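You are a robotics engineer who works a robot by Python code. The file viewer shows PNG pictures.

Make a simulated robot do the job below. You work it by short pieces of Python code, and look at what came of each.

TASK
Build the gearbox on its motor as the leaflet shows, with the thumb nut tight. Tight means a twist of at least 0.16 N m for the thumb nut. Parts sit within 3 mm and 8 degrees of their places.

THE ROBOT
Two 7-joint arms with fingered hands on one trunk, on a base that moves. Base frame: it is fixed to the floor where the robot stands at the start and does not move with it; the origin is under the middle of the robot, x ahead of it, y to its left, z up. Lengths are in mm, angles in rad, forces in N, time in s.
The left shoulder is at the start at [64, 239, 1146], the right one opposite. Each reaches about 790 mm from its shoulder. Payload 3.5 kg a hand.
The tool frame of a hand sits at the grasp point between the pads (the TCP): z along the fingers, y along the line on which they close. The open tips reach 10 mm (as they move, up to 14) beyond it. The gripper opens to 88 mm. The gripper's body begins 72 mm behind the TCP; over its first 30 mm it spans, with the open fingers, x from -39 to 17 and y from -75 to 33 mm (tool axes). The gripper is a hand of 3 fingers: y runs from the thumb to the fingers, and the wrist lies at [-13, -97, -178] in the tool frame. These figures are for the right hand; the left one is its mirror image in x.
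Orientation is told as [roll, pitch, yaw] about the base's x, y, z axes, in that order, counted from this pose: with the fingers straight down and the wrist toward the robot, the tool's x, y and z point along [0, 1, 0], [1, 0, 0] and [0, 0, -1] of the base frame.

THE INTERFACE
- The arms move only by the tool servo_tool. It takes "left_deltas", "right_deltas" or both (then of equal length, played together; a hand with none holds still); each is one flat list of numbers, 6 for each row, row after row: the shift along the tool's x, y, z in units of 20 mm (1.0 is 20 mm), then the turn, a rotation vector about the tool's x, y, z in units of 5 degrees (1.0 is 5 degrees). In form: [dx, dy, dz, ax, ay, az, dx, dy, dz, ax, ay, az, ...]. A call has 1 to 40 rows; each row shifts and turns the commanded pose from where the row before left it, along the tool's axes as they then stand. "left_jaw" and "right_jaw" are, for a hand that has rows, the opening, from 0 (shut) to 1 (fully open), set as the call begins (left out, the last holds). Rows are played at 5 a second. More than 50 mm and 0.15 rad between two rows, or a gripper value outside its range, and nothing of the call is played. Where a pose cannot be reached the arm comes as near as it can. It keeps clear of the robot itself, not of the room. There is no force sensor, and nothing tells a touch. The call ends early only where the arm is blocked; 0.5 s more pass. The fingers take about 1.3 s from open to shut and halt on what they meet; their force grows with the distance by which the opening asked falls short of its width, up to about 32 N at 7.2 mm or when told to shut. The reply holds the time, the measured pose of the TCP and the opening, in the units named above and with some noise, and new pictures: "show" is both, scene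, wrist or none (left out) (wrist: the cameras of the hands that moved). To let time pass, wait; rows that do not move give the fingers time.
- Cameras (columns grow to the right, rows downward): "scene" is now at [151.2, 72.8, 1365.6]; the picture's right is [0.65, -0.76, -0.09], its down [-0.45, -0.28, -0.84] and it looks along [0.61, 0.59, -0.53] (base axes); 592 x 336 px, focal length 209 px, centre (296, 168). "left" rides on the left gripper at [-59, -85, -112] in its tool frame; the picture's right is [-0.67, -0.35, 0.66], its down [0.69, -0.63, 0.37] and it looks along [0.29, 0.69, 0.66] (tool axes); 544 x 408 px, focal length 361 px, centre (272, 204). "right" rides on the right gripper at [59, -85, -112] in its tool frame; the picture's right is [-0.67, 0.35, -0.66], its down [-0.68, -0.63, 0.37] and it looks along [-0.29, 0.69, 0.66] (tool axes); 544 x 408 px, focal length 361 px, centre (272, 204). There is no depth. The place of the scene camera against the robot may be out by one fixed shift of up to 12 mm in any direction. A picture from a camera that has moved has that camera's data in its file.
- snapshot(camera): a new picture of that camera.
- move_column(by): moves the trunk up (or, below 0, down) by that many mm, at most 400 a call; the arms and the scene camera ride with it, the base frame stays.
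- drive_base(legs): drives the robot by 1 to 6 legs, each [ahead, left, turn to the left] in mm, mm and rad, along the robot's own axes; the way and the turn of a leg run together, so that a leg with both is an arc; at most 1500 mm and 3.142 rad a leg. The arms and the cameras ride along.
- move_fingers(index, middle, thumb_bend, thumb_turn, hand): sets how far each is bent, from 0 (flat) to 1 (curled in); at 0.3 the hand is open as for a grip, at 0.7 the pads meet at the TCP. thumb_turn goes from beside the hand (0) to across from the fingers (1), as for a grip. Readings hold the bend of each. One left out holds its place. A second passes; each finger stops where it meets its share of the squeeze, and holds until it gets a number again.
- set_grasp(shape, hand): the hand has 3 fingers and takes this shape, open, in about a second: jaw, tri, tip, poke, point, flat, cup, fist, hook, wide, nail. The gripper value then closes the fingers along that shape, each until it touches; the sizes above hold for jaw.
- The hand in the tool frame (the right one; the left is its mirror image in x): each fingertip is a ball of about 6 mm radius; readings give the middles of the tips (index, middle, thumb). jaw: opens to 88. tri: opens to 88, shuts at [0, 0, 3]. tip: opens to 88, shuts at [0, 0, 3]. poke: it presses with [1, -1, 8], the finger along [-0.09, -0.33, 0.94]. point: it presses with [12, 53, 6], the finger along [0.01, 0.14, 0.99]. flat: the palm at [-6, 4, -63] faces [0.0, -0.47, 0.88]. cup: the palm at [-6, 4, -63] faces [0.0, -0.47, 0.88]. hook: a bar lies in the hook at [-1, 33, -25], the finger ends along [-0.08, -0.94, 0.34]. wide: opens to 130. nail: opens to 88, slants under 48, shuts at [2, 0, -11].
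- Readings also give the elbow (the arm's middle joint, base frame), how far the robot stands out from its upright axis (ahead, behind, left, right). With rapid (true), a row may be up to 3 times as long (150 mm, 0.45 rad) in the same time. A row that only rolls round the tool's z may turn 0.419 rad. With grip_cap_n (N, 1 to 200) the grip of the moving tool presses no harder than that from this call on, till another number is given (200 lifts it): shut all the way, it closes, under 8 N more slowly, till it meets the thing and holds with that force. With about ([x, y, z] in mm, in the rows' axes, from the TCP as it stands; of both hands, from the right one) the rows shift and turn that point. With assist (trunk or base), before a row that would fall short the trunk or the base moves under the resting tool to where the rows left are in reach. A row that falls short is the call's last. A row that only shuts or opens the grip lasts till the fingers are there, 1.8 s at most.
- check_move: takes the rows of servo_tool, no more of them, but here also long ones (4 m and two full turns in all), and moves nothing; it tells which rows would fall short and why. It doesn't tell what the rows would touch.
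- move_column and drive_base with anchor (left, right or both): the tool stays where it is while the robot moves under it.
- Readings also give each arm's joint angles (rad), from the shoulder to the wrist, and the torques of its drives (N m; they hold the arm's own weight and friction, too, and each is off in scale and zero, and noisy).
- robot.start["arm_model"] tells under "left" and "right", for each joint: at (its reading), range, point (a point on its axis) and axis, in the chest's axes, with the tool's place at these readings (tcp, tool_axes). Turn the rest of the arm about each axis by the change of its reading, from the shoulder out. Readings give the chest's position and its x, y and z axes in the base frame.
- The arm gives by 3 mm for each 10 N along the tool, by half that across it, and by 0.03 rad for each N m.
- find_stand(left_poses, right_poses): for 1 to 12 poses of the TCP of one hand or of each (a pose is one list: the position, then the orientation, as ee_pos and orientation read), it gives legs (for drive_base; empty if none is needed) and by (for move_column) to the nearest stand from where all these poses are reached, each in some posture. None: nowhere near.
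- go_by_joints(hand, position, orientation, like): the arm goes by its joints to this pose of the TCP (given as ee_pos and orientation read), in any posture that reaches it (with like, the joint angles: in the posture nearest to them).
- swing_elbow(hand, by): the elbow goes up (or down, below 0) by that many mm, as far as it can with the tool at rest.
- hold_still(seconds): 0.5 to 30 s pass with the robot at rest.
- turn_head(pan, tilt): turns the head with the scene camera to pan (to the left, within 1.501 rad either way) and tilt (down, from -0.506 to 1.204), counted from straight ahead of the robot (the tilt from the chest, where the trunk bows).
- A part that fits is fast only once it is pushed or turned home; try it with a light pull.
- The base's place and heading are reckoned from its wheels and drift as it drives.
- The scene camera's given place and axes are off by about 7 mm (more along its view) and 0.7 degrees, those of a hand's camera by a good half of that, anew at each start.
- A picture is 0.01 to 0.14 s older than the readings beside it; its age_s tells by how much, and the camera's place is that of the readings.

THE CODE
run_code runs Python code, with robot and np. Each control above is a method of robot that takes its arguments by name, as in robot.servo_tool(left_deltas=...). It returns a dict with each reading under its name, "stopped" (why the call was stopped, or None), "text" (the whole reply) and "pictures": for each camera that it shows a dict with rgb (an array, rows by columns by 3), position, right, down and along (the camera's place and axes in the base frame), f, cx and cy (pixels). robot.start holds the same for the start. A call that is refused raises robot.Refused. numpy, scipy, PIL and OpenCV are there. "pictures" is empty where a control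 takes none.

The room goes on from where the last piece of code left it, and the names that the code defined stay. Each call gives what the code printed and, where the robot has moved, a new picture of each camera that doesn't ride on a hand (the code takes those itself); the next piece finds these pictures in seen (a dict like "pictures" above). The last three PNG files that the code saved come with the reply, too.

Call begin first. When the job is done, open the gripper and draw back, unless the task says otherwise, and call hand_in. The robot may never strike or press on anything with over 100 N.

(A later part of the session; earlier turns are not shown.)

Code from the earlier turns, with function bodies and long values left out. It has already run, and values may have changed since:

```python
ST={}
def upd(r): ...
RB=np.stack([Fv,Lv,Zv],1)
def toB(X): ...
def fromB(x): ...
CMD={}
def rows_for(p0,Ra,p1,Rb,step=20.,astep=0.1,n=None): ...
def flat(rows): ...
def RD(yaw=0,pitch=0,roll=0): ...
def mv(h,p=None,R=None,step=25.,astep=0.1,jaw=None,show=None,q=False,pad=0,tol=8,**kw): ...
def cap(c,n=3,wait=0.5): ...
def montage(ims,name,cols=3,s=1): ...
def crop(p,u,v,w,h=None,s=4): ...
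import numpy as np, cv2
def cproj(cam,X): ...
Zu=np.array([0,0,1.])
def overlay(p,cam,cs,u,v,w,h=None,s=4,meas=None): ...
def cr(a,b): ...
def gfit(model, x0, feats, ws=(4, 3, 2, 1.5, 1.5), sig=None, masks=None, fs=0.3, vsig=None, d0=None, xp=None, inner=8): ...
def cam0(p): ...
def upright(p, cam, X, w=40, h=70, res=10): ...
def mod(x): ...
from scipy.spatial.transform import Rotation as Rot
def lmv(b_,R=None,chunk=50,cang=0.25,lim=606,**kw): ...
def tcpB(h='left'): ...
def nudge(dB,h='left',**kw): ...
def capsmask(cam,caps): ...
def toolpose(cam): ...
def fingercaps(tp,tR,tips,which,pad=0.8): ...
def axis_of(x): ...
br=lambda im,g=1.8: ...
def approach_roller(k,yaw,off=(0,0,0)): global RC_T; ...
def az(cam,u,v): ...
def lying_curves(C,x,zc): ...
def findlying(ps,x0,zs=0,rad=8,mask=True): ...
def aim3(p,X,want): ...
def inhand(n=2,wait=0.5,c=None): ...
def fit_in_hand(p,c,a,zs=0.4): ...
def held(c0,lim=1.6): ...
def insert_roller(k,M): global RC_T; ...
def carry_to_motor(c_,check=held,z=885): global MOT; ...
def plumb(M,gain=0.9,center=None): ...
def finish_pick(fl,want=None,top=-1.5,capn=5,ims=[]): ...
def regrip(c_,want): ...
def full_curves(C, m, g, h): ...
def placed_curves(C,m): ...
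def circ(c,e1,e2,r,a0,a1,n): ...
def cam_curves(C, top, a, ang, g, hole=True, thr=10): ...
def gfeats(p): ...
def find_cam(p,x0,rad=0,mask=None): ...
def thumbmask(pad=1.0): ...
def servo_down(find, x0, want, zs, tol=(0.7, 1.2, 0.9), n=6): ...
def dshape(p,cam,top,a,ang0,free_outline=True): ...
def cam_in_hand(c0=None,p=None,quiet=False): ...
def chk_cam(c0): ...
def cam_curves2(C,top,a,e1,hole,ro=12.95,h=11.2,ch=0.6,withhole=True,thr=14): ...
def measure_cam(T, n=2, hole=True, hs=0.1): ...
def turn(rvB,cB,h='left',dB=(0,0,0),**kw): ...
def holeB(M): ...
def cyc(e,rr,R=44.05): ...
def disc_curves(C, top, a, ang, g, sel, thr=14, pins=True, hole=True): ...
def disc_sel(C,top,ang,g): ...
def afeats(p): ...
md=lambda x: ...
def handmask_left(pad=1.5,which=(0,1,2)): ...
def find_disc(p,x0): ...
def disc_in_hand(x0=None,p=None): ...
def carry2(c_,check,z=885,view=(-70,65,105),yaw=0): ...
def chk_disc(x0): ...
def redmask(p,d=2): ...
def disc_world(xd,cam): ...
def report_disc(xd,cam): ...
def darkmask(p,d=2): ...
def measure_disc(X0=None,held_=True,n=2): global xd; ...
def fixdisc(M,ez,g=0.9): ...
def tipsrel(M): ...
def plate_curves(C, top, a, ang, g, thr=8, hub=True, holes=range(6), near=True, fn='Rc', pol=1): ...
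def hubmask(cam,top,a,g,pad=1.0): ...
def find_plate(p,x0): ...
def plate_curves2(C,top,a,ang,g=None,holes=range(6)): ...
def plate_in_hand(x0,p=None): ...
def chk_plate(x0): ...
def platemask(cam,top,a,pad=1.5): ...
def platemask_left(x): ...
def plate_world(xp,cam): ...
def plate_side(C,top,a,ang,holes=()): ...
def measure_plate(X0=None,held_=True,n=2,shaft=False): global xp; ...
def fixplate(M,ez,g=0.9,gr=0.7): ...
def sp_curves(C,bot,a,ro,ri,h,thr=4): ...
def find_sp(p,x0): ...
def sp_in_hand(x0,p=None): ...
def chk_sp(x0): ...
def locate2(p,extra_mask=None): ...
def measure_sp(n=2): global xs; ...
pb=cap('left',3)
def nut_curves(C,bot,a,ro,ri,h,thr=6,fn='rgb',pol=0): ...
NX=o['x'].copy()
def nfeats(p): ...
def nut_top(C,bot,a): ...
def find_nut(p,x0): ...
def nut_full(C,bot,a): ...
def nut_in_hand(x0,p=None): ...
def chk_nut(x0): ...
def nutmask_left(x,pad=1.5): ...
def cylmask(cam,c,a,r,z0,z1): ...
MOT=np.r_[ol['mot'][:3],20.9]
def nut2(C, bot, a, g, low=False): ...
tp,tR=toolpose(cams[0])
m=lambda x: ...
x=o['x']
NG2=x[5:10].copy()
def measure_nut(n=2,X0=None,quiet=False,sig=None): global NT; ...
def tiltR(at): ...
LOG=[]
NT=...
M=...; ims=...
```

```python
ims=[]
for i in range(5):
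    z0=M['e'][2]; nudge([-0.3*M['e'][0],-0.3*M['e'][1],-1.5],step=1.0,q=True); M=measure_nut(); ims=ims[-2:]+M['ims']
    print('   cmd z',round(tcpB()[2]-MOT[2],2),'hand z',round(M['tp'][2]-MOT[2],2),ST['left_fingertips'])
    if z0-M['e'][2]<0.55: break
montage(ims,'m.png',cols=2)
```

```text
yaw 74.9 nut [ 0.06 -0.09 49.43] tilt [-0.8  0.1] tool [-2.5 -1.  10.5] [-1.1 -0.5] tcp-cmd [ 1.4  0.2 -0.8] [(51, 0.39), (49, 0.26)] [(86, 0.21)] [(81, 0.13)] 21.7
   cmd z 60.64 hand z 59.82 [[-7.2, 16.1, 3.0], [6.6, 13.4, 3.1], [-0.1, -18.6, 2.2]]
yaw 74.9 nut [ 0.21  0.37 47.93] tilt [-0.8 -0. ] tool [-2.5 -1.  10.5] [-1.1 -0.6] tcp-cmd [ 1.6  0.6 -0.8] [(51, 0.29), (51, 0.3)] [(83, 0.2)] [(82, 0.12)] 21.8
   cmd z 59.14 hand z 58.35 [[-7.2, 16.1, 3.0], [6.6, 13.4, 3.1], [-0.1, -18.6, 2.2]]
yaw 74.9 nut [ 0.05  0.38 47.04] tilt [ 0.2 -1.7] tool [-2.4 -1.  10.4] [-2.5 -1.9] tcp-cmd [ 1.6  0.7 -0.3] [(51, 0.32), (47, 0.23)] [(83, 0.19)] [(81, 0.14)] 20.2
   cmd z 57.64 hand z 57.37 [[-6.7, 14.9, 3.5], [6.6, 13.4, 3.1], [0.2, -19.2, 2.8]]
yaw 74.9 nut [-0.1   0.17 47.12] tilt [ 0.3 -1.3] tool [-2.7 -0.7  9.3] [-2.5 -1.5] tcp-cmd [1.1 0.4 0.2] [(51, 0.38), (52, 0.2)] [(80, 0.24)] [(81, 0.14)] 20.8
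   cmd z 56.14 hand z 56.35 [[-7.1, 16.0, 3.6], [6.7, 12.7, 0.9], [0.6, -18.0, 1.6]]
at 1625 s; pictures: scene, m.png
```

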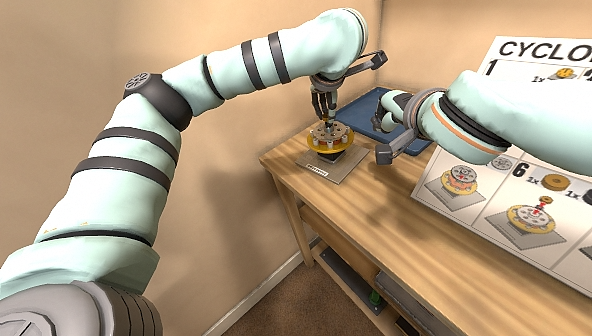

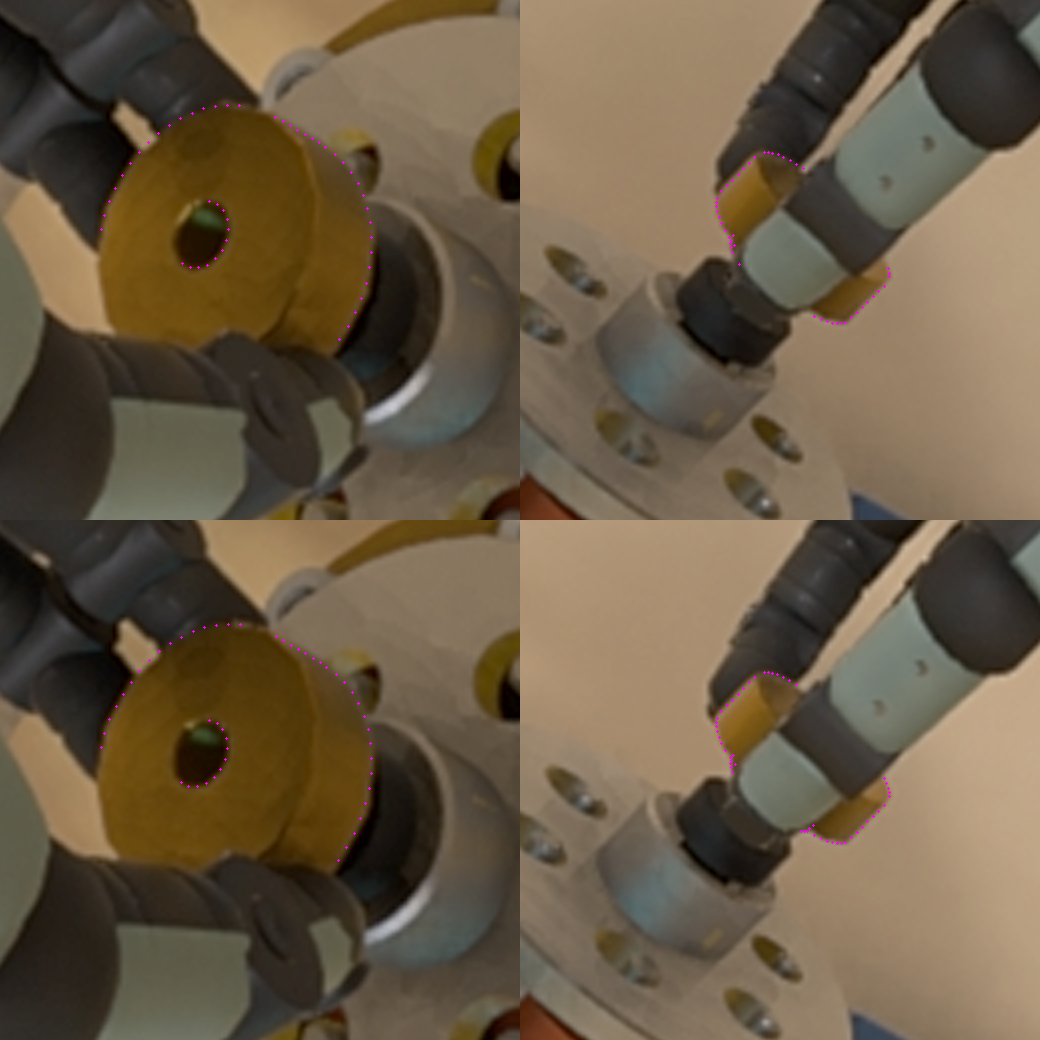

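```python
BT=np.array([-2.2,-1.0,10.0]); AT=np.array([-0.02,-0.008,-1.]); AT/=np.linalg.norm(AT); NT=(M['bt'],M['at'])
OFF=np.array([1.4,0.3,-0.8])   # true hand minus commanded, B frame
def nutpose(yaw,z,bt=None,at=None):
    bt=BT if bt is None else bt; at=AT if at is None else at
    R=RD(yaw)@tiltR(at); return MOT[:3]+[0,0,z]-RB.T@R@bt-OFF,R
ims=[]; zc=45.6
for yaw in (55,30,5,-20,-45):
    b,R=nutpose(yaw,zc); lmv(b,R,step=8,astep=0.06,cang=0.22,q=True)
    M=measure_nut(); NT=(M['bt'],M['at']); ims+=M['ims']; OFF[:2]=0.5*OFF[:2]+0.5*(M['tp']-tcpB())[:2]; zc=min(zc,M['e'][2]-1.3)
    print('    ',toB(ST['left_elbow']).round(0),ST['left_joint angles'],ST['left_fingertips'])
montage(ims,'m.png',cols=4,s=0.8)
```

```text
yaw 54.8 nut [ 0.19  0.08 47.19] tilt [-0.7 -1.3] tool [-2.5 -0.9  9.3] [-1.5 -1.9] tcp-cmd [1.3 0.5 0. ] [(50, 0.29), (40, 0.16)] [(92, 0.22)] [(82, 0.16)] 20.4
     [ 650.  562. 1087.] [1.679, 1.316, -1.079, 1.775, 1.785, -2.037, 2.171] [[-6.9, 15.9, 3.1], [6.8, 14.5, 2.9], [-0.1, -18.9, 2.1]]
yaw 30.2 nut [-0.06  0.1  47.14] tilt [-0.7 -1.4] tool [-2.1 -0.7  9.2] [-2.1 -1.4] tcp-cmd [ 1.1  0.2 -0.1] [(50, 0.39), (63, 0.25)] [(87, 0.16)] [(84, 0.14)] 20.5
     [ 618.  577. 1073.] [1.524, 1.396, -0.909, 1.808, 1.691, -1.702, 1.574] [[-6.9, 16.0, 3.6], [7.9, 13.9, 3.3], [0.1, -17.8, 2.1]]
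yaw 5.3 nut [ 0.09 -0.12 46.97] tilt [-1.3 -0.3] tool [-2.3 -1.6  9. ] [-1.6 -1.8] tcp-cmd [ 1.8  0.3 -0.4] [(48, 0.31), (68, 0.23)] [(90, 0.19)] [(84, 0.12)] 20.9
     [ 608.  582. 1062.] [1.407, 1.417, -0.778, 1.719, 1.815, -1.463, 0.93] [[-7.1, 14.2, 3.1], [7.5, 13.0, 2.4], [0.6, -18.0, 2.3]]
yaw -19.9 nut [ 0.13  0.19 46.7 ] tilt [-0.9 -0.3] tool [-1.7 -1.1  9.2] [-1.8 -0.7] tcp-cmd [ 1.5  0.  -0.5] [(50, 0.32), (73, 0.22)] [(88, 0.14)] [(84, 0.12)] 21.4
     [ 613.  579. 1044.] [1.344, 1.367, -0.67, 1.564, 2.084, -1.463, 0.33] [[-7.1, 14.2, 3.1], [7.7, 13.0, 2.3], [0.9, -19.3, 2.0]]
yaw -45.1 nut [-0.02 -0.02 46.78] tilt [-0.5 -0.2] tool [-2.  -1.   9.1] [-1.9 -0.2] tcp-cmd [ 1.3  0.1 -0.3] [(50, 0.43), (78, 0.21)] [(91, 0.19)] [(83, 0.14)] 20.1
     [ 643.  570. 1033.] [1.381, 1.248, -0.623, 1.33, 2.379, -1.721, -0.115] [[-6.7, 16.4, 3.5], [8.2, 13.8, 2.5], [0.8, -19.3, 2.8]]
at 1639 s; pictures: scene, m.png
```

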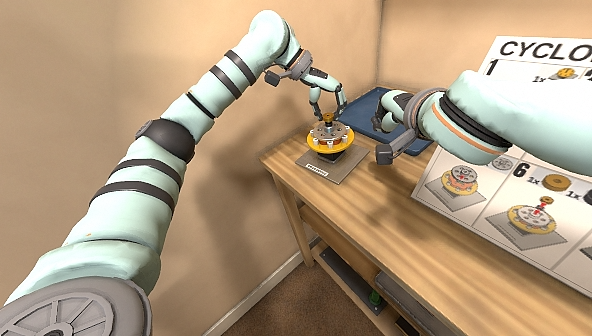

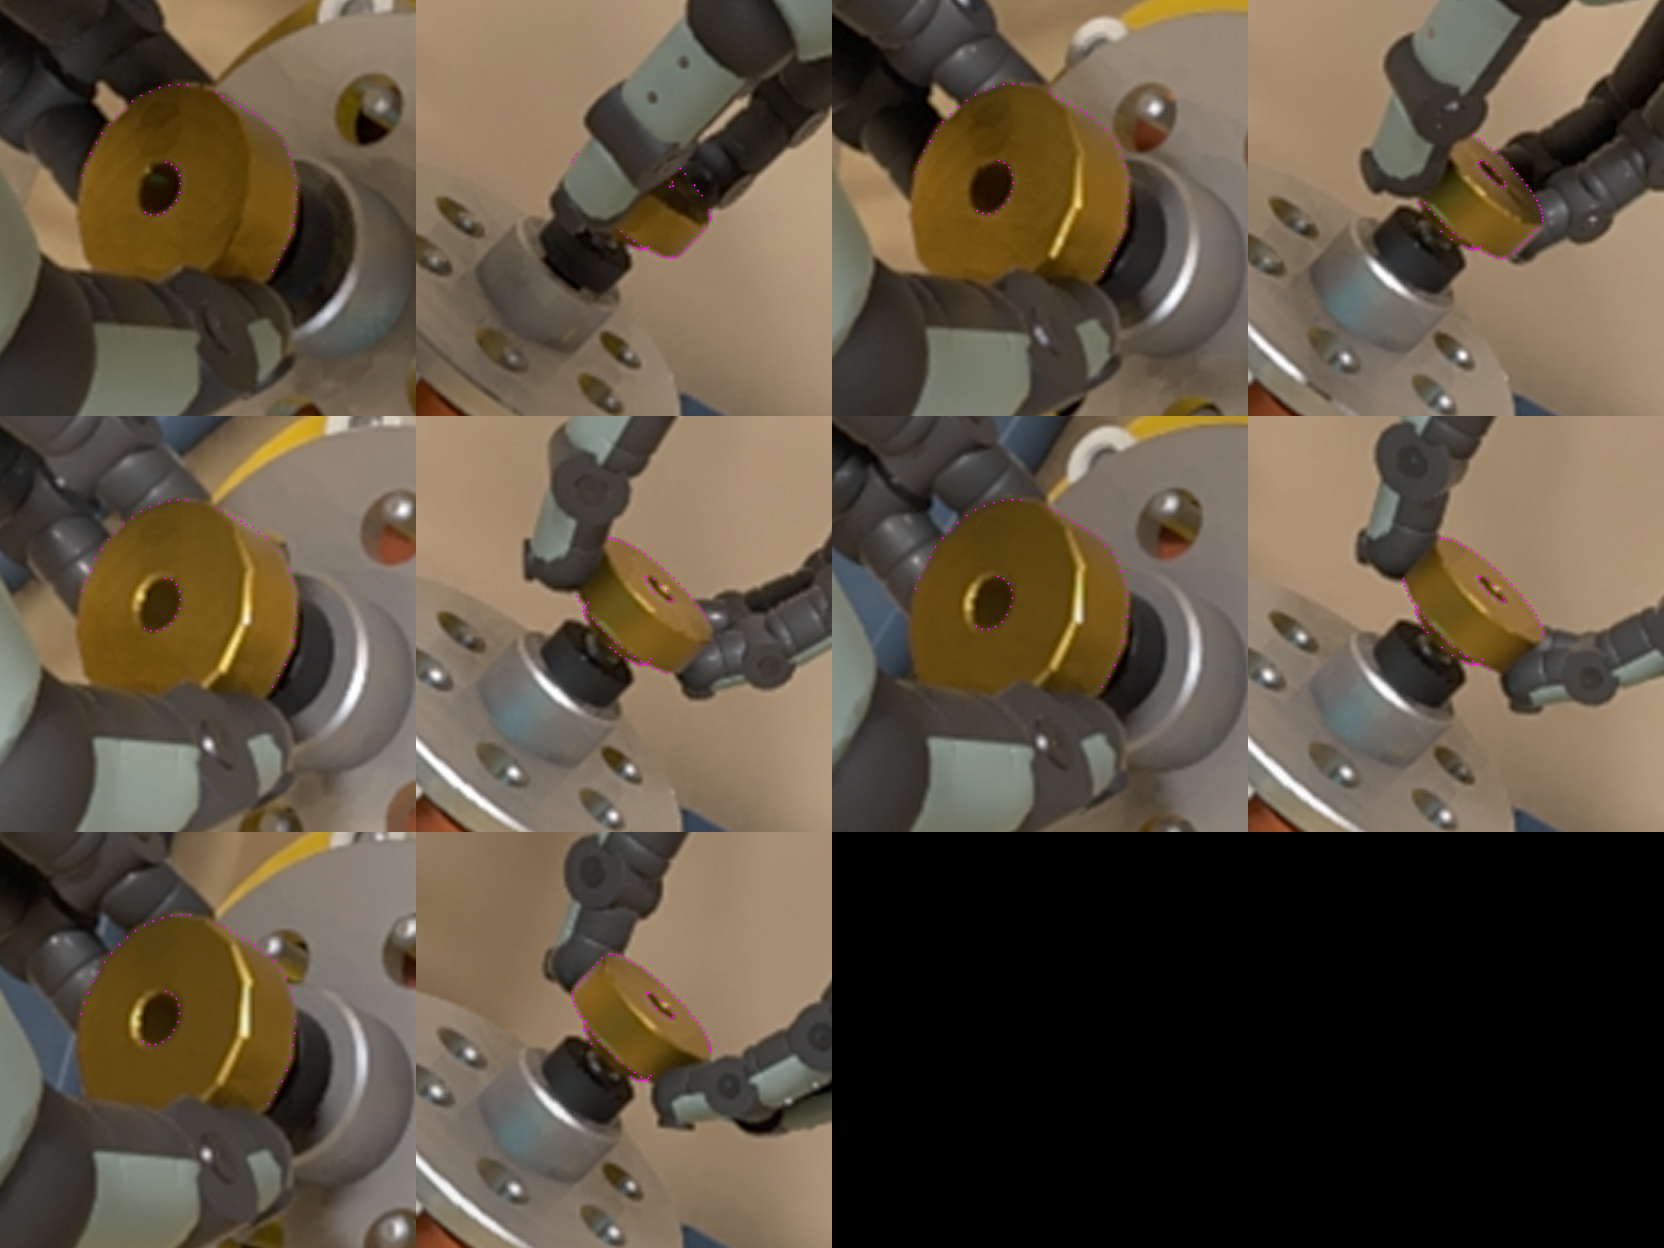

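```python
def nut_phase(M,ph0=None):
    # angle of the 12-gon in the B frame (mod 30), from the left picture
    p=M['pl']; cam=M['cams'][0]; c=M['x'][:3]; a=M['a']; F=nfeats(p); mk=handmask_left(pad=0.5,which=(2,)); out=[]
    e1=np.array([1.,0,0]); e1-=a*(e1@a); e1/=np.linalg.norm(e1); e2=cr(a,e1); d=cam[0]-c; az=np.degrees(np.arctan2(d@e2,d@e1))
    from scipy.ndimage import map_coordinates
    for (a0,a1,z) in ((100,260,NG2[2]-0.25),(-80,80,NG2[3]+0.15),(-70,70,NG2[2]-0.3)):
        th=np.radians(az+np.arange(a0,a1,1.5)); rr=np.arange(12.2,15.2,0.05); U=np.cos(th)[:,None]*e1+np.sin(th)[:,None]*e2
        X=c+a*z+U[:,None,:]*rr[None,:,None]; uv=cproj(cam,X); I=np.stack([map_coordinates(p['imf'][...,k],[uv[...,1],uv[...,0]],order=3) for k in range(3)],-1)
        g=np.linalg.norm(np.gradient(I,axis=1),axis=2); g=cv2.GaussianBlur(g.astype(np.float32),(7,1),2); k=g.argmax(1); r=rr[k]; ok=(k>3)&(k<len(rr)-4)&(g.max(1)>0.8)&~mk[uv[:,len(rr)//2,1].round().astype(int).clip(0,407),uv[:,len(rr)//2,0].round().astype(int).clip(0,543)]
        if ok.sum()<25: continue
        A=np.c_[np.ones(len(th)),np.cos(th),np.sin(th),np.cos(12*th),np.sin(12*th)][ok]; w=np.ones(ok.sum())
        for it in range(6):
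            s=np.linalg.lstsq(A*w[:,None],r[ok]*w,rcond=None)[0]; res=r[ok]-A@s; w=1/np.sqrt(1+(res/0.1)**2)
        out.append((s[3]+1j*s[4])*ok.sum()/(0.05+np.median(np.abs(res)))**2*(1 if a0>0 or z<8 else 0.3))
    zc_=sum(out); return (np.degrees(np.angle(zc_))/12)%30,[round((np.degrees(np.angle(o_))/12)%30,1) for o_ in out]
print('phase',nut_phase(M)); print([k for k in ST if 'torq' in k],ST['left_joint torques'] if 'left_joint torques' in ST else '')
BT=np.array([-0.8,-1.0,12.0]); AT=np.array([0,0,-1.]); OFF[2]=-0.8
def free_x(z): return np.r_[MOT[:3]+[0,0,z],0,0]
mv('left',jaw=0.44,pad=5,q=True); M=measure_nut(X0=free_x(46.8)); print('phase',nut_phase(M),ST['left_fingertips']); zn=M['e'][2]
b,R=nutpose(-45,zn); lmv(b,R,q=True)
for yaw in (-15,15,45,75):
    b,R=nutpose(yaw,zn); lmv(b,R,astep=0.1,cang=0.6,q=True)
    M=measure_nut(X0=free_x(zn)); print('phase',nut_phase(M),toB(ST['left_elbow']).round(0),ST['left_joint angles'])
montage(M['ims'],'m.png',cols=2)
```

```text
phase (np.float64(26.21655253014948), [np.float64(28.8), np.float64(22.5), np.float64(26.6)])
['left_joint torques', 'right_joint torques'] [14.05, 7.9, 3.7, 0.95, 0.67, -0.06, 0.15]
yaw -45.1 nut [ 0.14 -0.08 46.76] tilt [-0.8  0. ] tool [-2.1 -0.8  8.4] [-1.8 -0.6] tcp-cmd [ 1.4  0.2 -1.1] [(55, 0.36), (93, 0.15)] [(88, 0.17)] [(83, 0.14)] 36.4
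phase (np.float64(1.8326040823713983), [np.float64(3.8), np.float64(26.3), np.float64(3.0)]) [[-7.0, 25.2, 4.1], [8.5, 25.1, 2.8], [0.2, -25.9, 2.9]]
yaw -15.3 nut [ 0.17  0.22 46.58] tilt [-0.5 -0.5] tool [ 0.6 -0.7 12.5] [-0.8 -0.2] tcp-cmd [ 1.  -0.9 -0.5] [(52, 0.37), (95, 0.19)] [(85, 0.14)] [(84, 0.12)] 36.4
phase (np.float64(24.057937076518108), [np.float64(0.2), np.float64(21.1), np.float64(22.7)]) [ 607.  582. 1053.] [1.351, 1.386, -0.682, 1.621, 2.009, -1.443, 0.449]
yaw 15.0 nut [ 0.06 -0.31 46.84] tilt [-0.9 -0.1] tool [-0.5 -0.7 12. ] [-0.1 -0.8] tcp-cmd [ 1.3 -0.6 -0.7] [(51, 0.33), (92, 0.26)] [(89, 0.23)] [(84, 0.14)] 36.4
phase (np.float64(15.428201253960834), [np.float64(22.5), np.float64(12.8), np.float64(20.6)]) [ 614.  580. 1064.] [1.456, 1.414, -0.824, 1.777, 1.733, -1.555, 1.199]
yaw 45.0 nut [ 0.08 -0.12 46.8 ] tilt [-0.9 -0.5] tool [-0.9 -1.1 11.9] [-0.1 -0.8] tcp-cmd [ 1.4  0.1 -0.8] [(54, 0.25), (55, 0.21)] [(90, 0.22)] [(85, 0.15)] 36.4
phase (np.float64(4.951653753539499), [np.float64(1.9), np.float64(6.0), np.float64(15.3)]) [ 639.  567. 1083.] [1.625, 1.34, -1.007, 1.798, 1.728, -1.93, 1.946]
yaw 75.0 nut [ 0.02  0.12 46.77] tilt [ 0.  -1.1] tool [-1.  -0.7 12. ] [-0.7 -1.1] tcp-cmd [ 1.1 -0.  -0.8] [(55, 0.25), (40, 0.28)] [(78, 0.19)] [(79, 0.14)] 36.4
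phase (np.float64(5.10119289438524), [np.float64(3.7), np.float64(5.5), np.float64(13.5)]) [ 677.  541. 1108.] [1.847, 1.223, -1.278, 1.67, 2.002, -2.304, 2.651]
at 1650 s; pictures: scene, m.png
```

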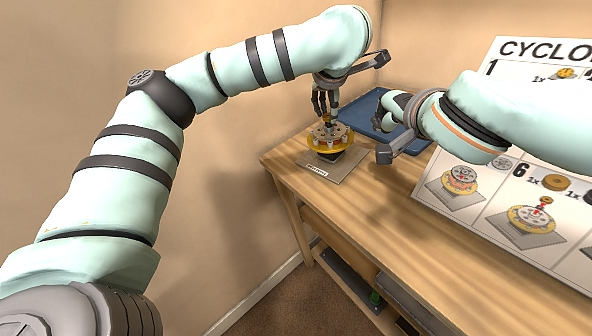

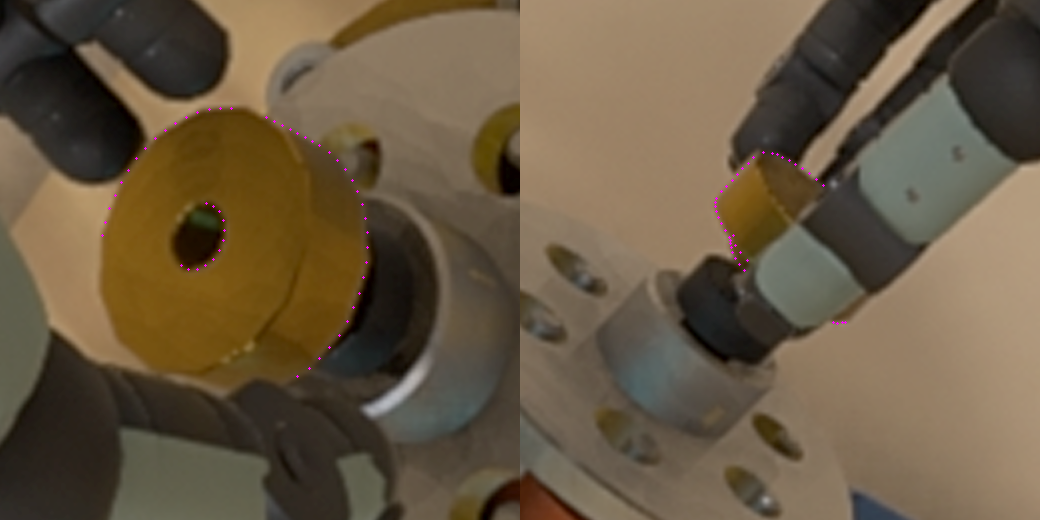

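```python
from scipy.ndimage import map_coordinates
def edge_r(p,cam,c,a,z,a0,a1,mk=None,r0=12.2,r1=15.4):
    e1=np.array([1.,0,0]); e1-=a*(e1@a); e1/=np.linalg.norm(e1); e2=cr(a,e1); d=cam[0]-c; az=np.degrees(np.arctan2(d@e2,d@e1))
    th=np.radians(az+np.arange(a0,a1,1.5)); rr=np.arange(r0,r1,0.04); U=np.cos(th)[:,None]*e1+np.sin(th)[:,None]*e2
    X=c+a*z+U[:,None,:]*rr[None,:,None]; uv=cproj(cam,X); I=np.stack([map_coordinates(p['imf'][...,k],[uv[...,1],uv[...,0]],order=3) for k in range(3)],-1)
    g=np.linalg.norm(np.gradient(I,axis=1),axis=2); g=cv2.GaussianBlur(g.astype(np.float32),(9,1),2); k=g.argmax(1); r=rr[k]; ok=(k>3)&(k<len(rr)-4)&(g.max(1)>0.5)
    if mk is not None: ok&=~mk[uv[:,len(rr)//2,1].round().astype(int).clip(0,407),uv[:,len(rr)//2,0].round().astype(int).clip(0,543)]
    return th[ok],r[ok]
def harm(th,r,N):
    A=np.c_[np.ones(len(th)),np.cos(th),np.sin(th),np.cos(2*th),np.sin(2*th),np.cos(N*th),np.sin(N*th)]; w=np.ones(len(th))
    for it in range(6):
        s=np.linalg.lstsq(A*w[:,None],r*w,rcond=None)[0]; res=r-A@s; w=1/np.sqrt(1+(res/0.1)**2)
    return s[-2]+1j*s[-1],np.median(np.abs(res))
th,r=edge_r(M['pl'],M['cams'][0],M['x'][:3],M['a'],NG2[2]-0.25,-180,180,handmask_left(pad=0.5,which=(2,)))
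print(len(th),[(N,round(abs(harm(th,r,N)[0]),3)) for N in range(10,19)])
c=cam0(pb); th,r=edge_r(pb,c,np.r_[NX[:2],823.7],Zu,9.2,-180,180,r0=12.5,r1=16)
print(len(th),[(N,round(abs(harm(th,r,N)[0]),3)) for N in range(10,19)])
```

```text
144 [(10, np.float64(0.098)), (11, np.float64(0.104)), (12, np.float64(0.096)), (13, np.float64(0.011)), (14, np.float64(0.171)), (15, np.float64(0.108)), (16, np.float64(0.106)), (17, np.float64(0.047)), (18, np.float64(0.04))]
240 [(10, np.float64(0.03)), (11, np.float64(0.048)), (12, np.float64(0.006)), (13, np.float64(0.095)), (14, np.float64(0.115)), (15, np.float64(0.108)), (16, np.float64(0.068)), (17, np.float64(0.017)), (18, np.float64(0.014))]
at 1650 s; pictures: none, as the robot has not moved
```

```python
PER=360/14
def nut_phase(M):
    mk=handmask_left(pad=0.5,which=(2,)); out=[]
    for (a0,a1,z,w) in ((100,260,NG2[2]-0.25,1),(-80,80,NG2[3]+0.15,1),(-70,70,NG2[2]-0.3,0.3)):
        th,r=edge_r(M['pl'],M['cams'][0],M['x'][:3],M['a'],z,a0,a1,mk)
        if len(th)<30: continue
        s,res=harm(th,r,14); out.append(s*len(th)/(0.05+res)**2*w)
    f=lambda z:round(float((np.degrees(np.angle(z))/14)%PER),1)
    return f(sum(out)),[f(z) for z in out]
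def goyaw(yaw,z,astep=0.09):
    # turn about the shaft axis in small arcs
    y0=np.degrees(np.arctan2(*(RB.T@CMD['left'][1])[[1,0],1])); n=int(max(1,np.ceil(abs(yaw-y0)/30)))
    for i in range(1,n+1):
        b,R=nutpose(y0+(yaw-y0)*i/n,z); lmv(b,R,astep=astep,cang=0.7,q=True)
def wrap(d): return (d+PER/2)%PER-PER/2
SL=[]
def stroke(zn,capn=10,y1=-45):
    goyaw(75,zn); mv('left',jaw=0.0,pad=4,q=True,grip_cap_n=capn)
    goyaw(45,zn-0.3); M0=measure_nut(X0=free_x(zn),quiet=True); p0=nut_phase(M0); t0=np.array(ST['left_joint torques'])
    goyaw(y1,zn-0.6); M1=measure_nut(X0=free_x(zn-0.3),quiet=True); p1=nut_phase(M1); t1=np.array(ST['left_joint torques'])
    slip=wrap((p1[0]-M1['yaw'])-(p0[0]-M0['yaw']))
    print('z %.2f->%.2f slip %.1f'%(M0['e'][2],M1['e'][2],slip),p0[1],p1[1],'yaw %.2f'%M1['yaw'],'xy',M1['e'][:2].round(1),'tool',M1['bt'].round(1),'tq',t1[3:],toB(ST['left_elbow']).round(0))
    SL.append((M1['e'][2],slip,t0,t1,M1['yaw'])); mv('left',jaw=0.44,pad=3,q=True)
    return M1
for i in range(3):
    M=stroke(zn); zn=M['e'][2]
montage(M['ims'],'m.png',cols=2)
```

```text
z 46.73->46.49 slip 0.6 [19.2, 18.3, 0.4] [7.6, 4.5, 12.5] yaw -44.90 xy [-0.  -0.2] tool [-0.6 -1.  11.5] tq [1.   0.7  0.28 0.16] [ 639.  572. 1036.]
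z 46.46->46.12 slip -2.8 [6.5, 8.2, 8.6] [17.2, 16.7, 24.6] yaw -45.01 xy [ 0.1 -0.1] tool [-1.4 -0.6 12.1] tq [1.7  1.42 0.2  0.24] [ 640.  570. 1036.]
z 46.18->45.81 slip 3.7 [14.5, 17.5, 18.0] [8.6, 5.8, 11.2] yaw -45.05 xy [ 0.1 -0.1] tool [-0.3 -0.4 11.5] tq [1.12 0.69 0.22 0.15] [ 638.  574. 1031.]
at 1700 s; pictures: scene, m.png
```

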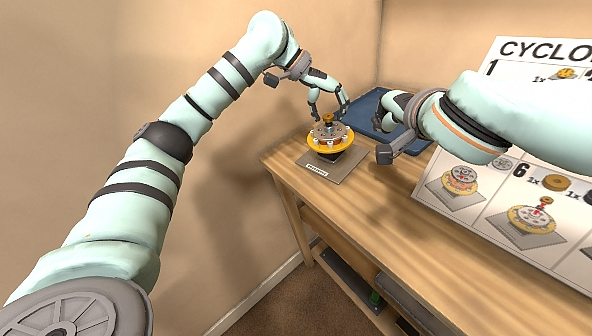

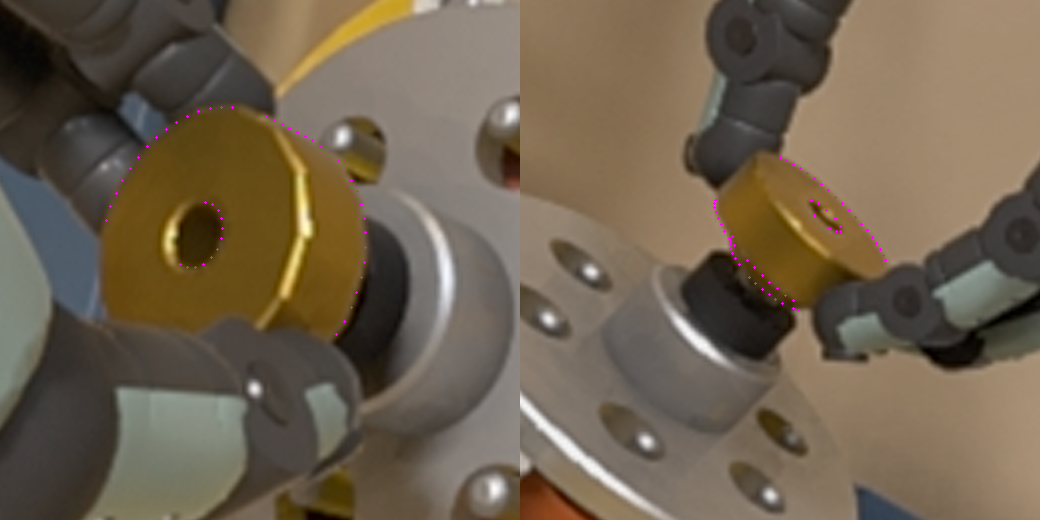

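```python
for i in range(5):
    z0=zn; M=stroke(zn); zn=M['e'][2]
    if zn<42.9 or z0-zn<0.12: break
montage(M['ims'],'m.png',cols=2)
```

```text
z 45.71->45.50 slip 1.9 [1.8, 2.8, 6.8] [18.8, 16.4, 20.6] yaw -45.07 xy [ 0.1 -0.1] tool [-1.4 -1.  11. ] tq [ 1.33  1.3  -0.22  0.22] [ 638.  571. 1032.]
z 45.37->45.16 slip 5.9 [11.4, 16.0, 20.0] [10.1, 7.1, 7.7] yaw -44.71 xy [ 0.1 -0.1] tool [-0.6 -0.7 10.6] tq [ 0.75  0.42 -0.11  0.12] [ 638.  569. 1034.]
z 45.09->44.82 slip 1.2 [3.9, 3.4, 4.0] [16.4, 17.3, 23.9] yaw -45.01 xy [ 0.1 -0.1] tool [-1.5 -1.1 10.7] tq [ 1.28  1.17 -0.33  0.28] [ 638.  572. 1035.]
z 44.87->44.49 slip -1.3 [11.4, 13.4, 10.6] [24.3, 23.7, 17.7] yaw -45.01 xy [ 0.1 -0.1] tool [-1.7 -0.3 10.2] tq [ 1.96  1.84 -0.13  0.29] [ 634.  571. 1035.]
z 44.41->44.22 slip 6.6 [22.8, 21.9, 24.7] [17.1, 15.3, 21.7] yaw -44.83 xy [-0.  -0.1] tool [-2.3 -0.3 10.1] tq [ 1.49  1.86 -0.47  0.36] [ 635.  570. 1033.]
at 1789 s; pictures: scene, m.png
```

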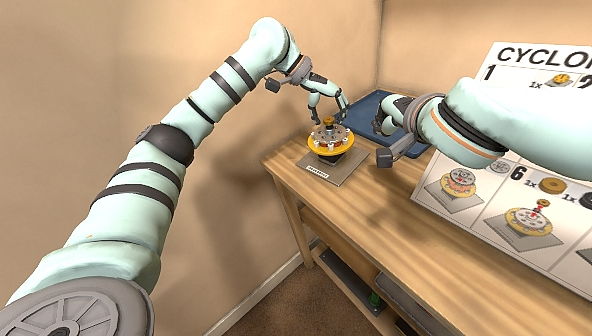

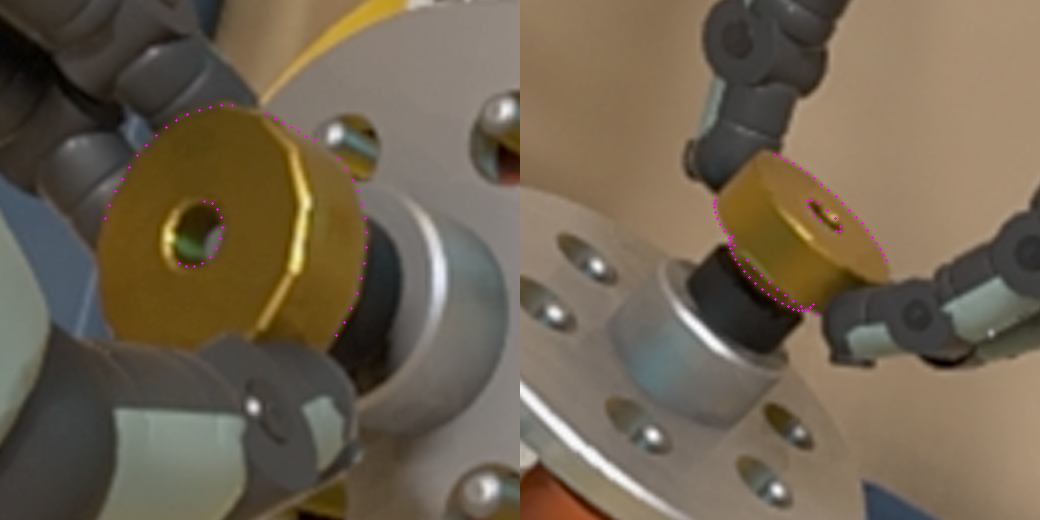

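```python
def rezero(zn):
    global OFF
    M=measure_nut(X0=free_x(zn),quiet=True); d=M['tp']-tcpB(); OFF=0.3*OFF+0.7*d
    Rc=RB.T@CMD['left'][1]; print('   off',d.round(1),'rot',np.degrees(Rot.from_matrix(M['tR']@Rc.T).as_rotvec()).round(2),'nut z',M['e'][2].round(2))
for i in range(5):
    z0=zn; goyaw(15,zn); rezero(zn); M=stroke(zn); zn=M['e'][2]
    if zn<42.7 or z0-zn<0.12: break
montage(M['ims'],'m.png',cols=2)
```

```text
off [ 0.2  1.1 -3. ] rot [-0.17 -0.15  0.09] nut z 44.26
z 44.24->43.79 slip -1.4 [9.5, 12.8, 13.4] [23.3, 21.9, 3.3] yaw -45.02 xy [ 0.1 -0.1] tool [-1.4 -0.7 12.3] tq [1.51 1.31 0.03 0.23] [ 636.  571. 1032.]
   off [-0.6  1.  -2.5] rot [-0.15 -0.3   0.  ] nut z 43.86
z 43.65->43.48 slip 2.5 [21.6, 19.9, 1.8] [9.4, 17.1, 9.6] yaw -45.18 xy [ 0.1 -0.1] tool [-0.8 -0.9 11.7] tq [ 0.13  0.09 -0.2   0.05] [ 639.  571. 1030.]
   off [-1.1  0.9 -3.5] rot [-0.14 -0.19 -0.05] nut z 43.58
z 43.33->43.14 slip 3.8 [3.9, 5.8, 21.0] [21.4, 21.2, 0.9] yaw -44.74 xy [ 0.1 -0.2] tool [-1. -1. 12.] tq [1.81 1.55 0.64 0.26] [ 639.  569. 1034.]
   off [ 0.2  0.1 -3.7] rot [-0.36 -0.36  0.07] nut z 43.15
z 42.93->43.14 slip 3.8 [4.1, 3.1, 8.2] [19.8, 19.4, 25.6] yaw -44.61 xy [-0.  -0.2] tool [-3.  -0.6 11.6] tq [2.18 2.3  0.06 0.28] [ 638.  570. 1034.]
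at 1864 s; pictures: scene, m.png
```

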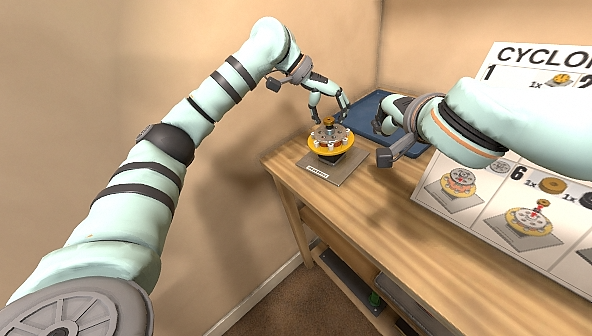

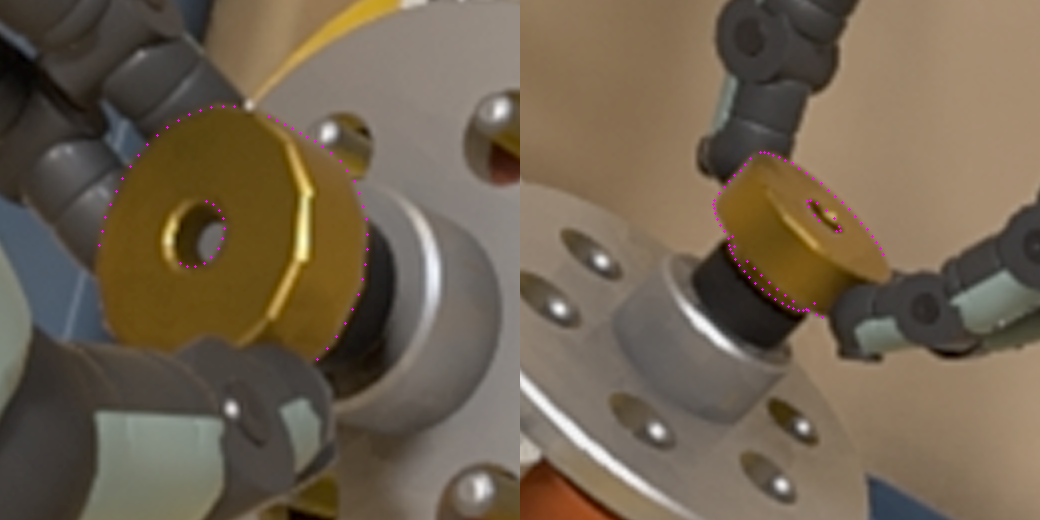

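```python
goyaw(-10,zn); M=measure_nut(n=4,X0=free_x(zn)); print(nut_phase(M))
ims=[br(np.ascontiguousarray(upright(p,c,MOT[:3]+[0,0,44],w=50,h=44,res=14)),1.5) for p,c in zip((M['pl'],M['pr']),M['cams'])]
MP=measure_plate(X0=np.r_[MOT[:3]+[0,0,19.9],7,0,0],held_=False)
montage(ims+MP['ims'],'m.png',cols=2)
```

```text
yaw -9.9 nut [ 0.21  0.21 42.9 ] tilt [-1.  -0.8] tool [-1.  -1.  12.7] [-0.9 -0.4] tcp-cmd [ 0.   0.7 -3.1] [(54, 0.19), (96, 0.22)] [(89, 0.15)] [(85, 0.12)] 39.3
(19.9, [18.5, 20.1, 21.9])
plate err [-0.17 -0.1  13.92] tilt [-0.7 -0.6] dang -1.13 mono [ 0.2  0.2 -0. ] [(110, 0.43), (77, 0.32)] [(86, 0.18)] [(82, 0.13)] hand [  0.1  -0.3 -11.5   9.7   2.2   1.1]
at 1867 s; pictures: scene, m.png
```

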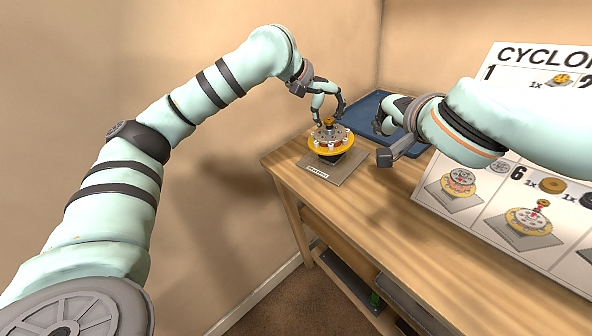

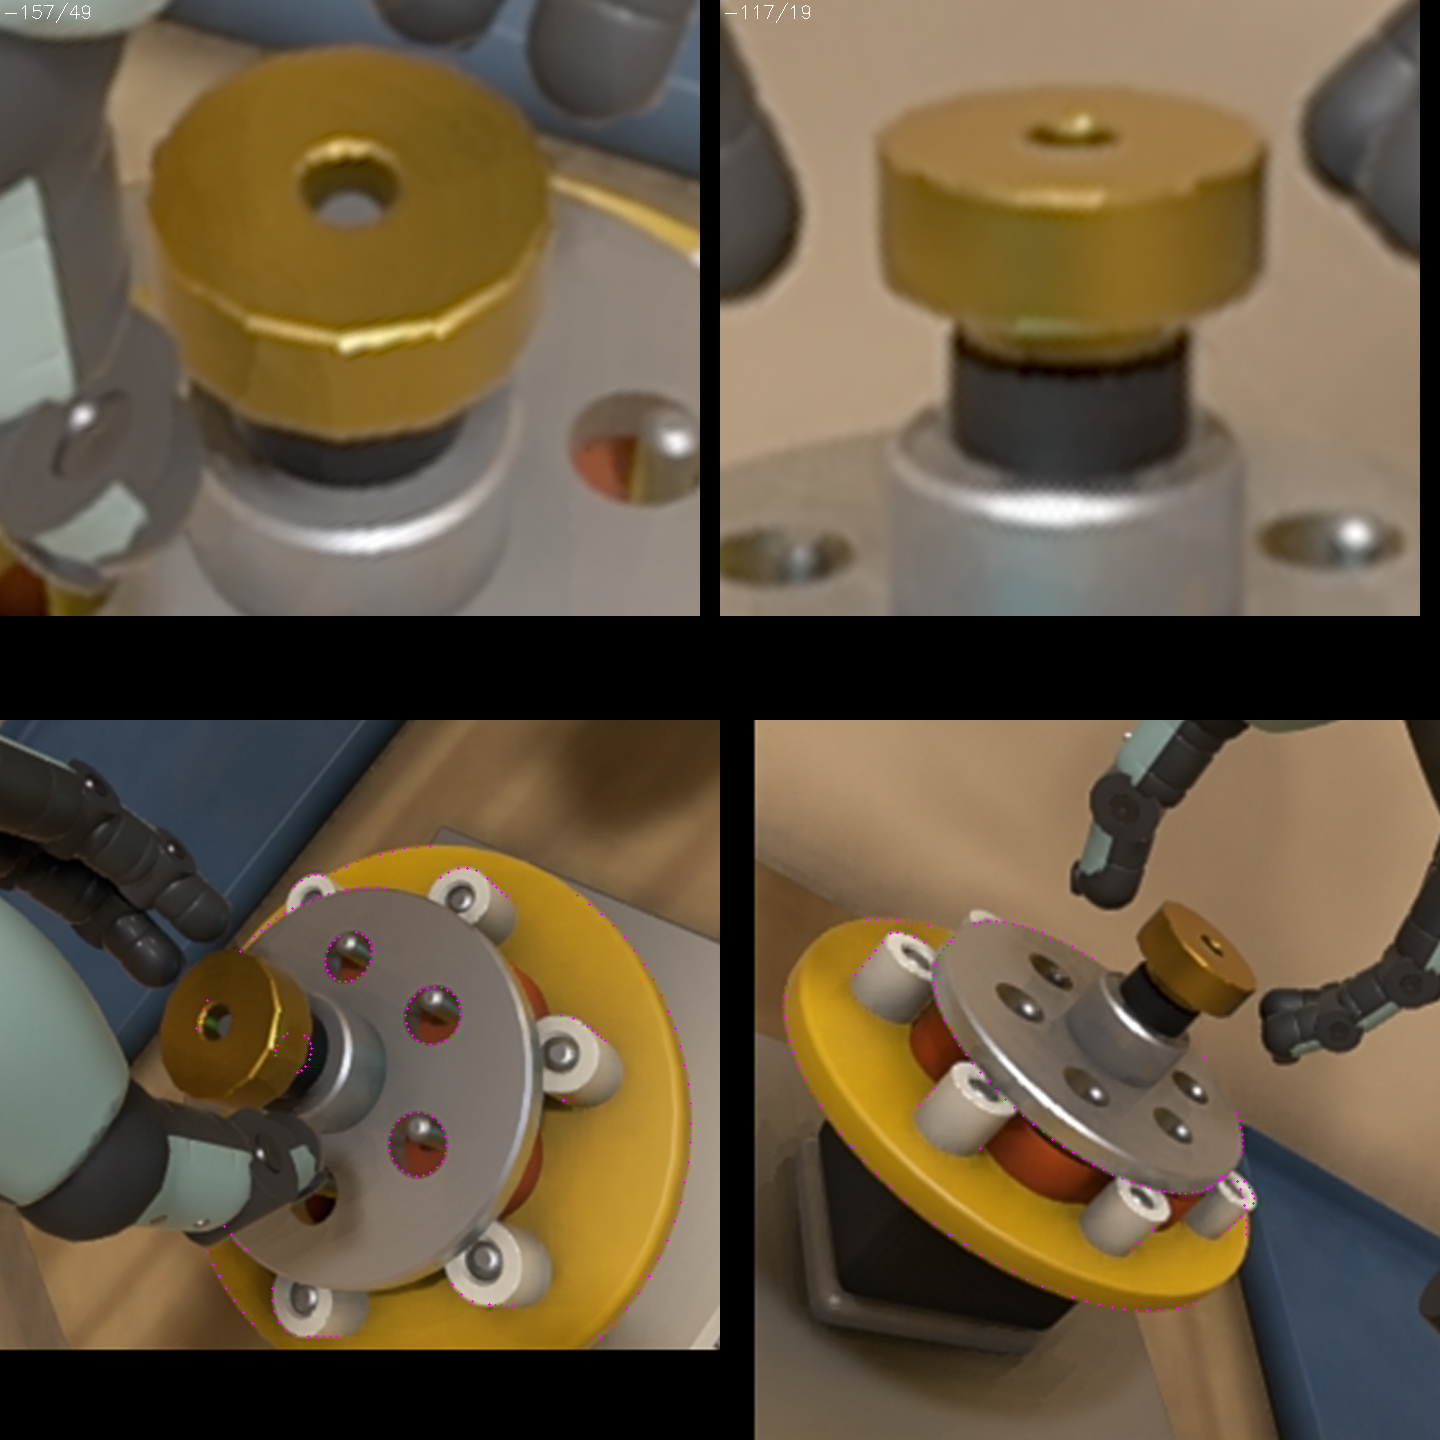

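```python
zn=42.9
def slow(zn,yaws,capn=None,dz=0.3,show=True):
    ims=[]; out=[]
    for k,yaw in enumerate(yaws):
        if k==0:
            goyaw(yaw,zn)
            if capn: mv('left',jaw=0.0,pad=5,q=True,grip_cap_n=capn)
        else: goyaw(yaw,zn-dz,astep=0.05)
        M=measure_nut(X0=free_x(zn),quiet=True,n=3,sig=[0.3,0.3,1,0.7,0.7]); ph=nut_phase(M); T=[]
        for j in range(4): upd(robot.snapshot(camera='scene')) if False else None
        print('yaw %.2f (%.2f) z %.2f ph %.1f inhand %.1f'%(M['yaw'],M['yaw']-yaw,M['e'][2],ph[0],(ph[0]-M['yaw'])%PER),ph[1],'tool',M['bt'].round(1),'tq',ST['left_joint torques'][3:],ST['left_fingertips'])
        ims.append(br(crop(M['pl'],285,262,130,130,3),1.4)); out.append(M)
    if show: montage(ims,'m.png',cols=4)
    return out
Ms=slow(zn,[30,20,10,0,-10,-20,-30,-40],capn=10)
```

```text
yaw 30.31 (0.31) z 43.21 ph 20.1 inhand 15.5 [20.8, 19.4, 20.2] tool [-1.8 -1.6 11.9] tq [-0.1, -0.13, 0.28, 0.15] [[-6.0, 15.5, 4.1], [6.6, 14.4, 2.7], [0.2, -19.6, 1.8]]
yaw 20.33 (0.33) z 43.19 ph 19.4 inhand 24.8 [17.7, 20.4, 1.4] tool [-2.2 -1.3 11.9] tq [0.18, 0.1, 0.22, 0.11] [[-6.4, 15.2, 4.2], [7.9, 12.9, 2.4], [-2.3, -18.5, 1.8]]
yaw 10.42 (0.42) z 43.18 ph 21.1 inhand 10.7 [21.2, 20.4, 25.2] tool [-2.9 -1.4 11.7] tq [0.97, 0.73, 0.69, 0.12] [[-6.4, 15.2, 4.2], [7.7, 11.5, 2.9], [1.2, -18.0, 2.0]]
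yaw 0.55 (0.55) z 43.10 ph 21.7 inhand 21.2 [22.0, 20.9, 23.6] tool [-4.2 -0.8 11.3] tq [1.64, 1.69, 0.78, 0.15] [[-8.6, 15.3, 2.9], [7.6, 12.4, 3.0], [0.6, -17.3, 1.6]]
yaw -9.52 (0.48) z 43.02 ph 20.6 inhand 4.4 [20.3, 20.3, 22.0] tool [-4.9 -0.5 11.5] tq [2.66, 2.91, 0.91, 0.24] [[-7.2, 16.8, 3.0], [8.2, 11.8, 2.1], [0.7, -16.9, 1.9]]
yaw -19.30 (0.70) z 43.00 ph 19.1 inhand 12.7 [18.0, 19.8, 21.1] tool [-5.6  0.1 11.3] tq [3.0, 3.24, 0.55, 0.26] [[-8.0, 16.4, 4.0], [7.0, 10.8, 2.4], [0.2, -17.2, 1.5]]
yaw -29.44 (0.56) z 43.06 ph 21.2 inhand 24.9 [22.2, 19.9, 24.6] tool [-4.8  0.2 11.4] tq [2.51, 2.67, -0.05, 0.24] [[-8.0, 16.4, 4.0], [7.3, 12.1, 3.2], [0.8, -18.0, 2.7]]
yaw -39.25 (0.75) z 43.15 ph 21.1 inhand 8.9 [22.7, 20.3, 24.1] tool [-5.7  0.6 11.3] tq [3.12, 3.17, -0.17, 0.33] [[-6.7, 18.0, 3.1], [7.2, 10.8, 2.8], [0.7, -15.9, 1.6]]
at 1884 s; pictures: scene, m.png
```

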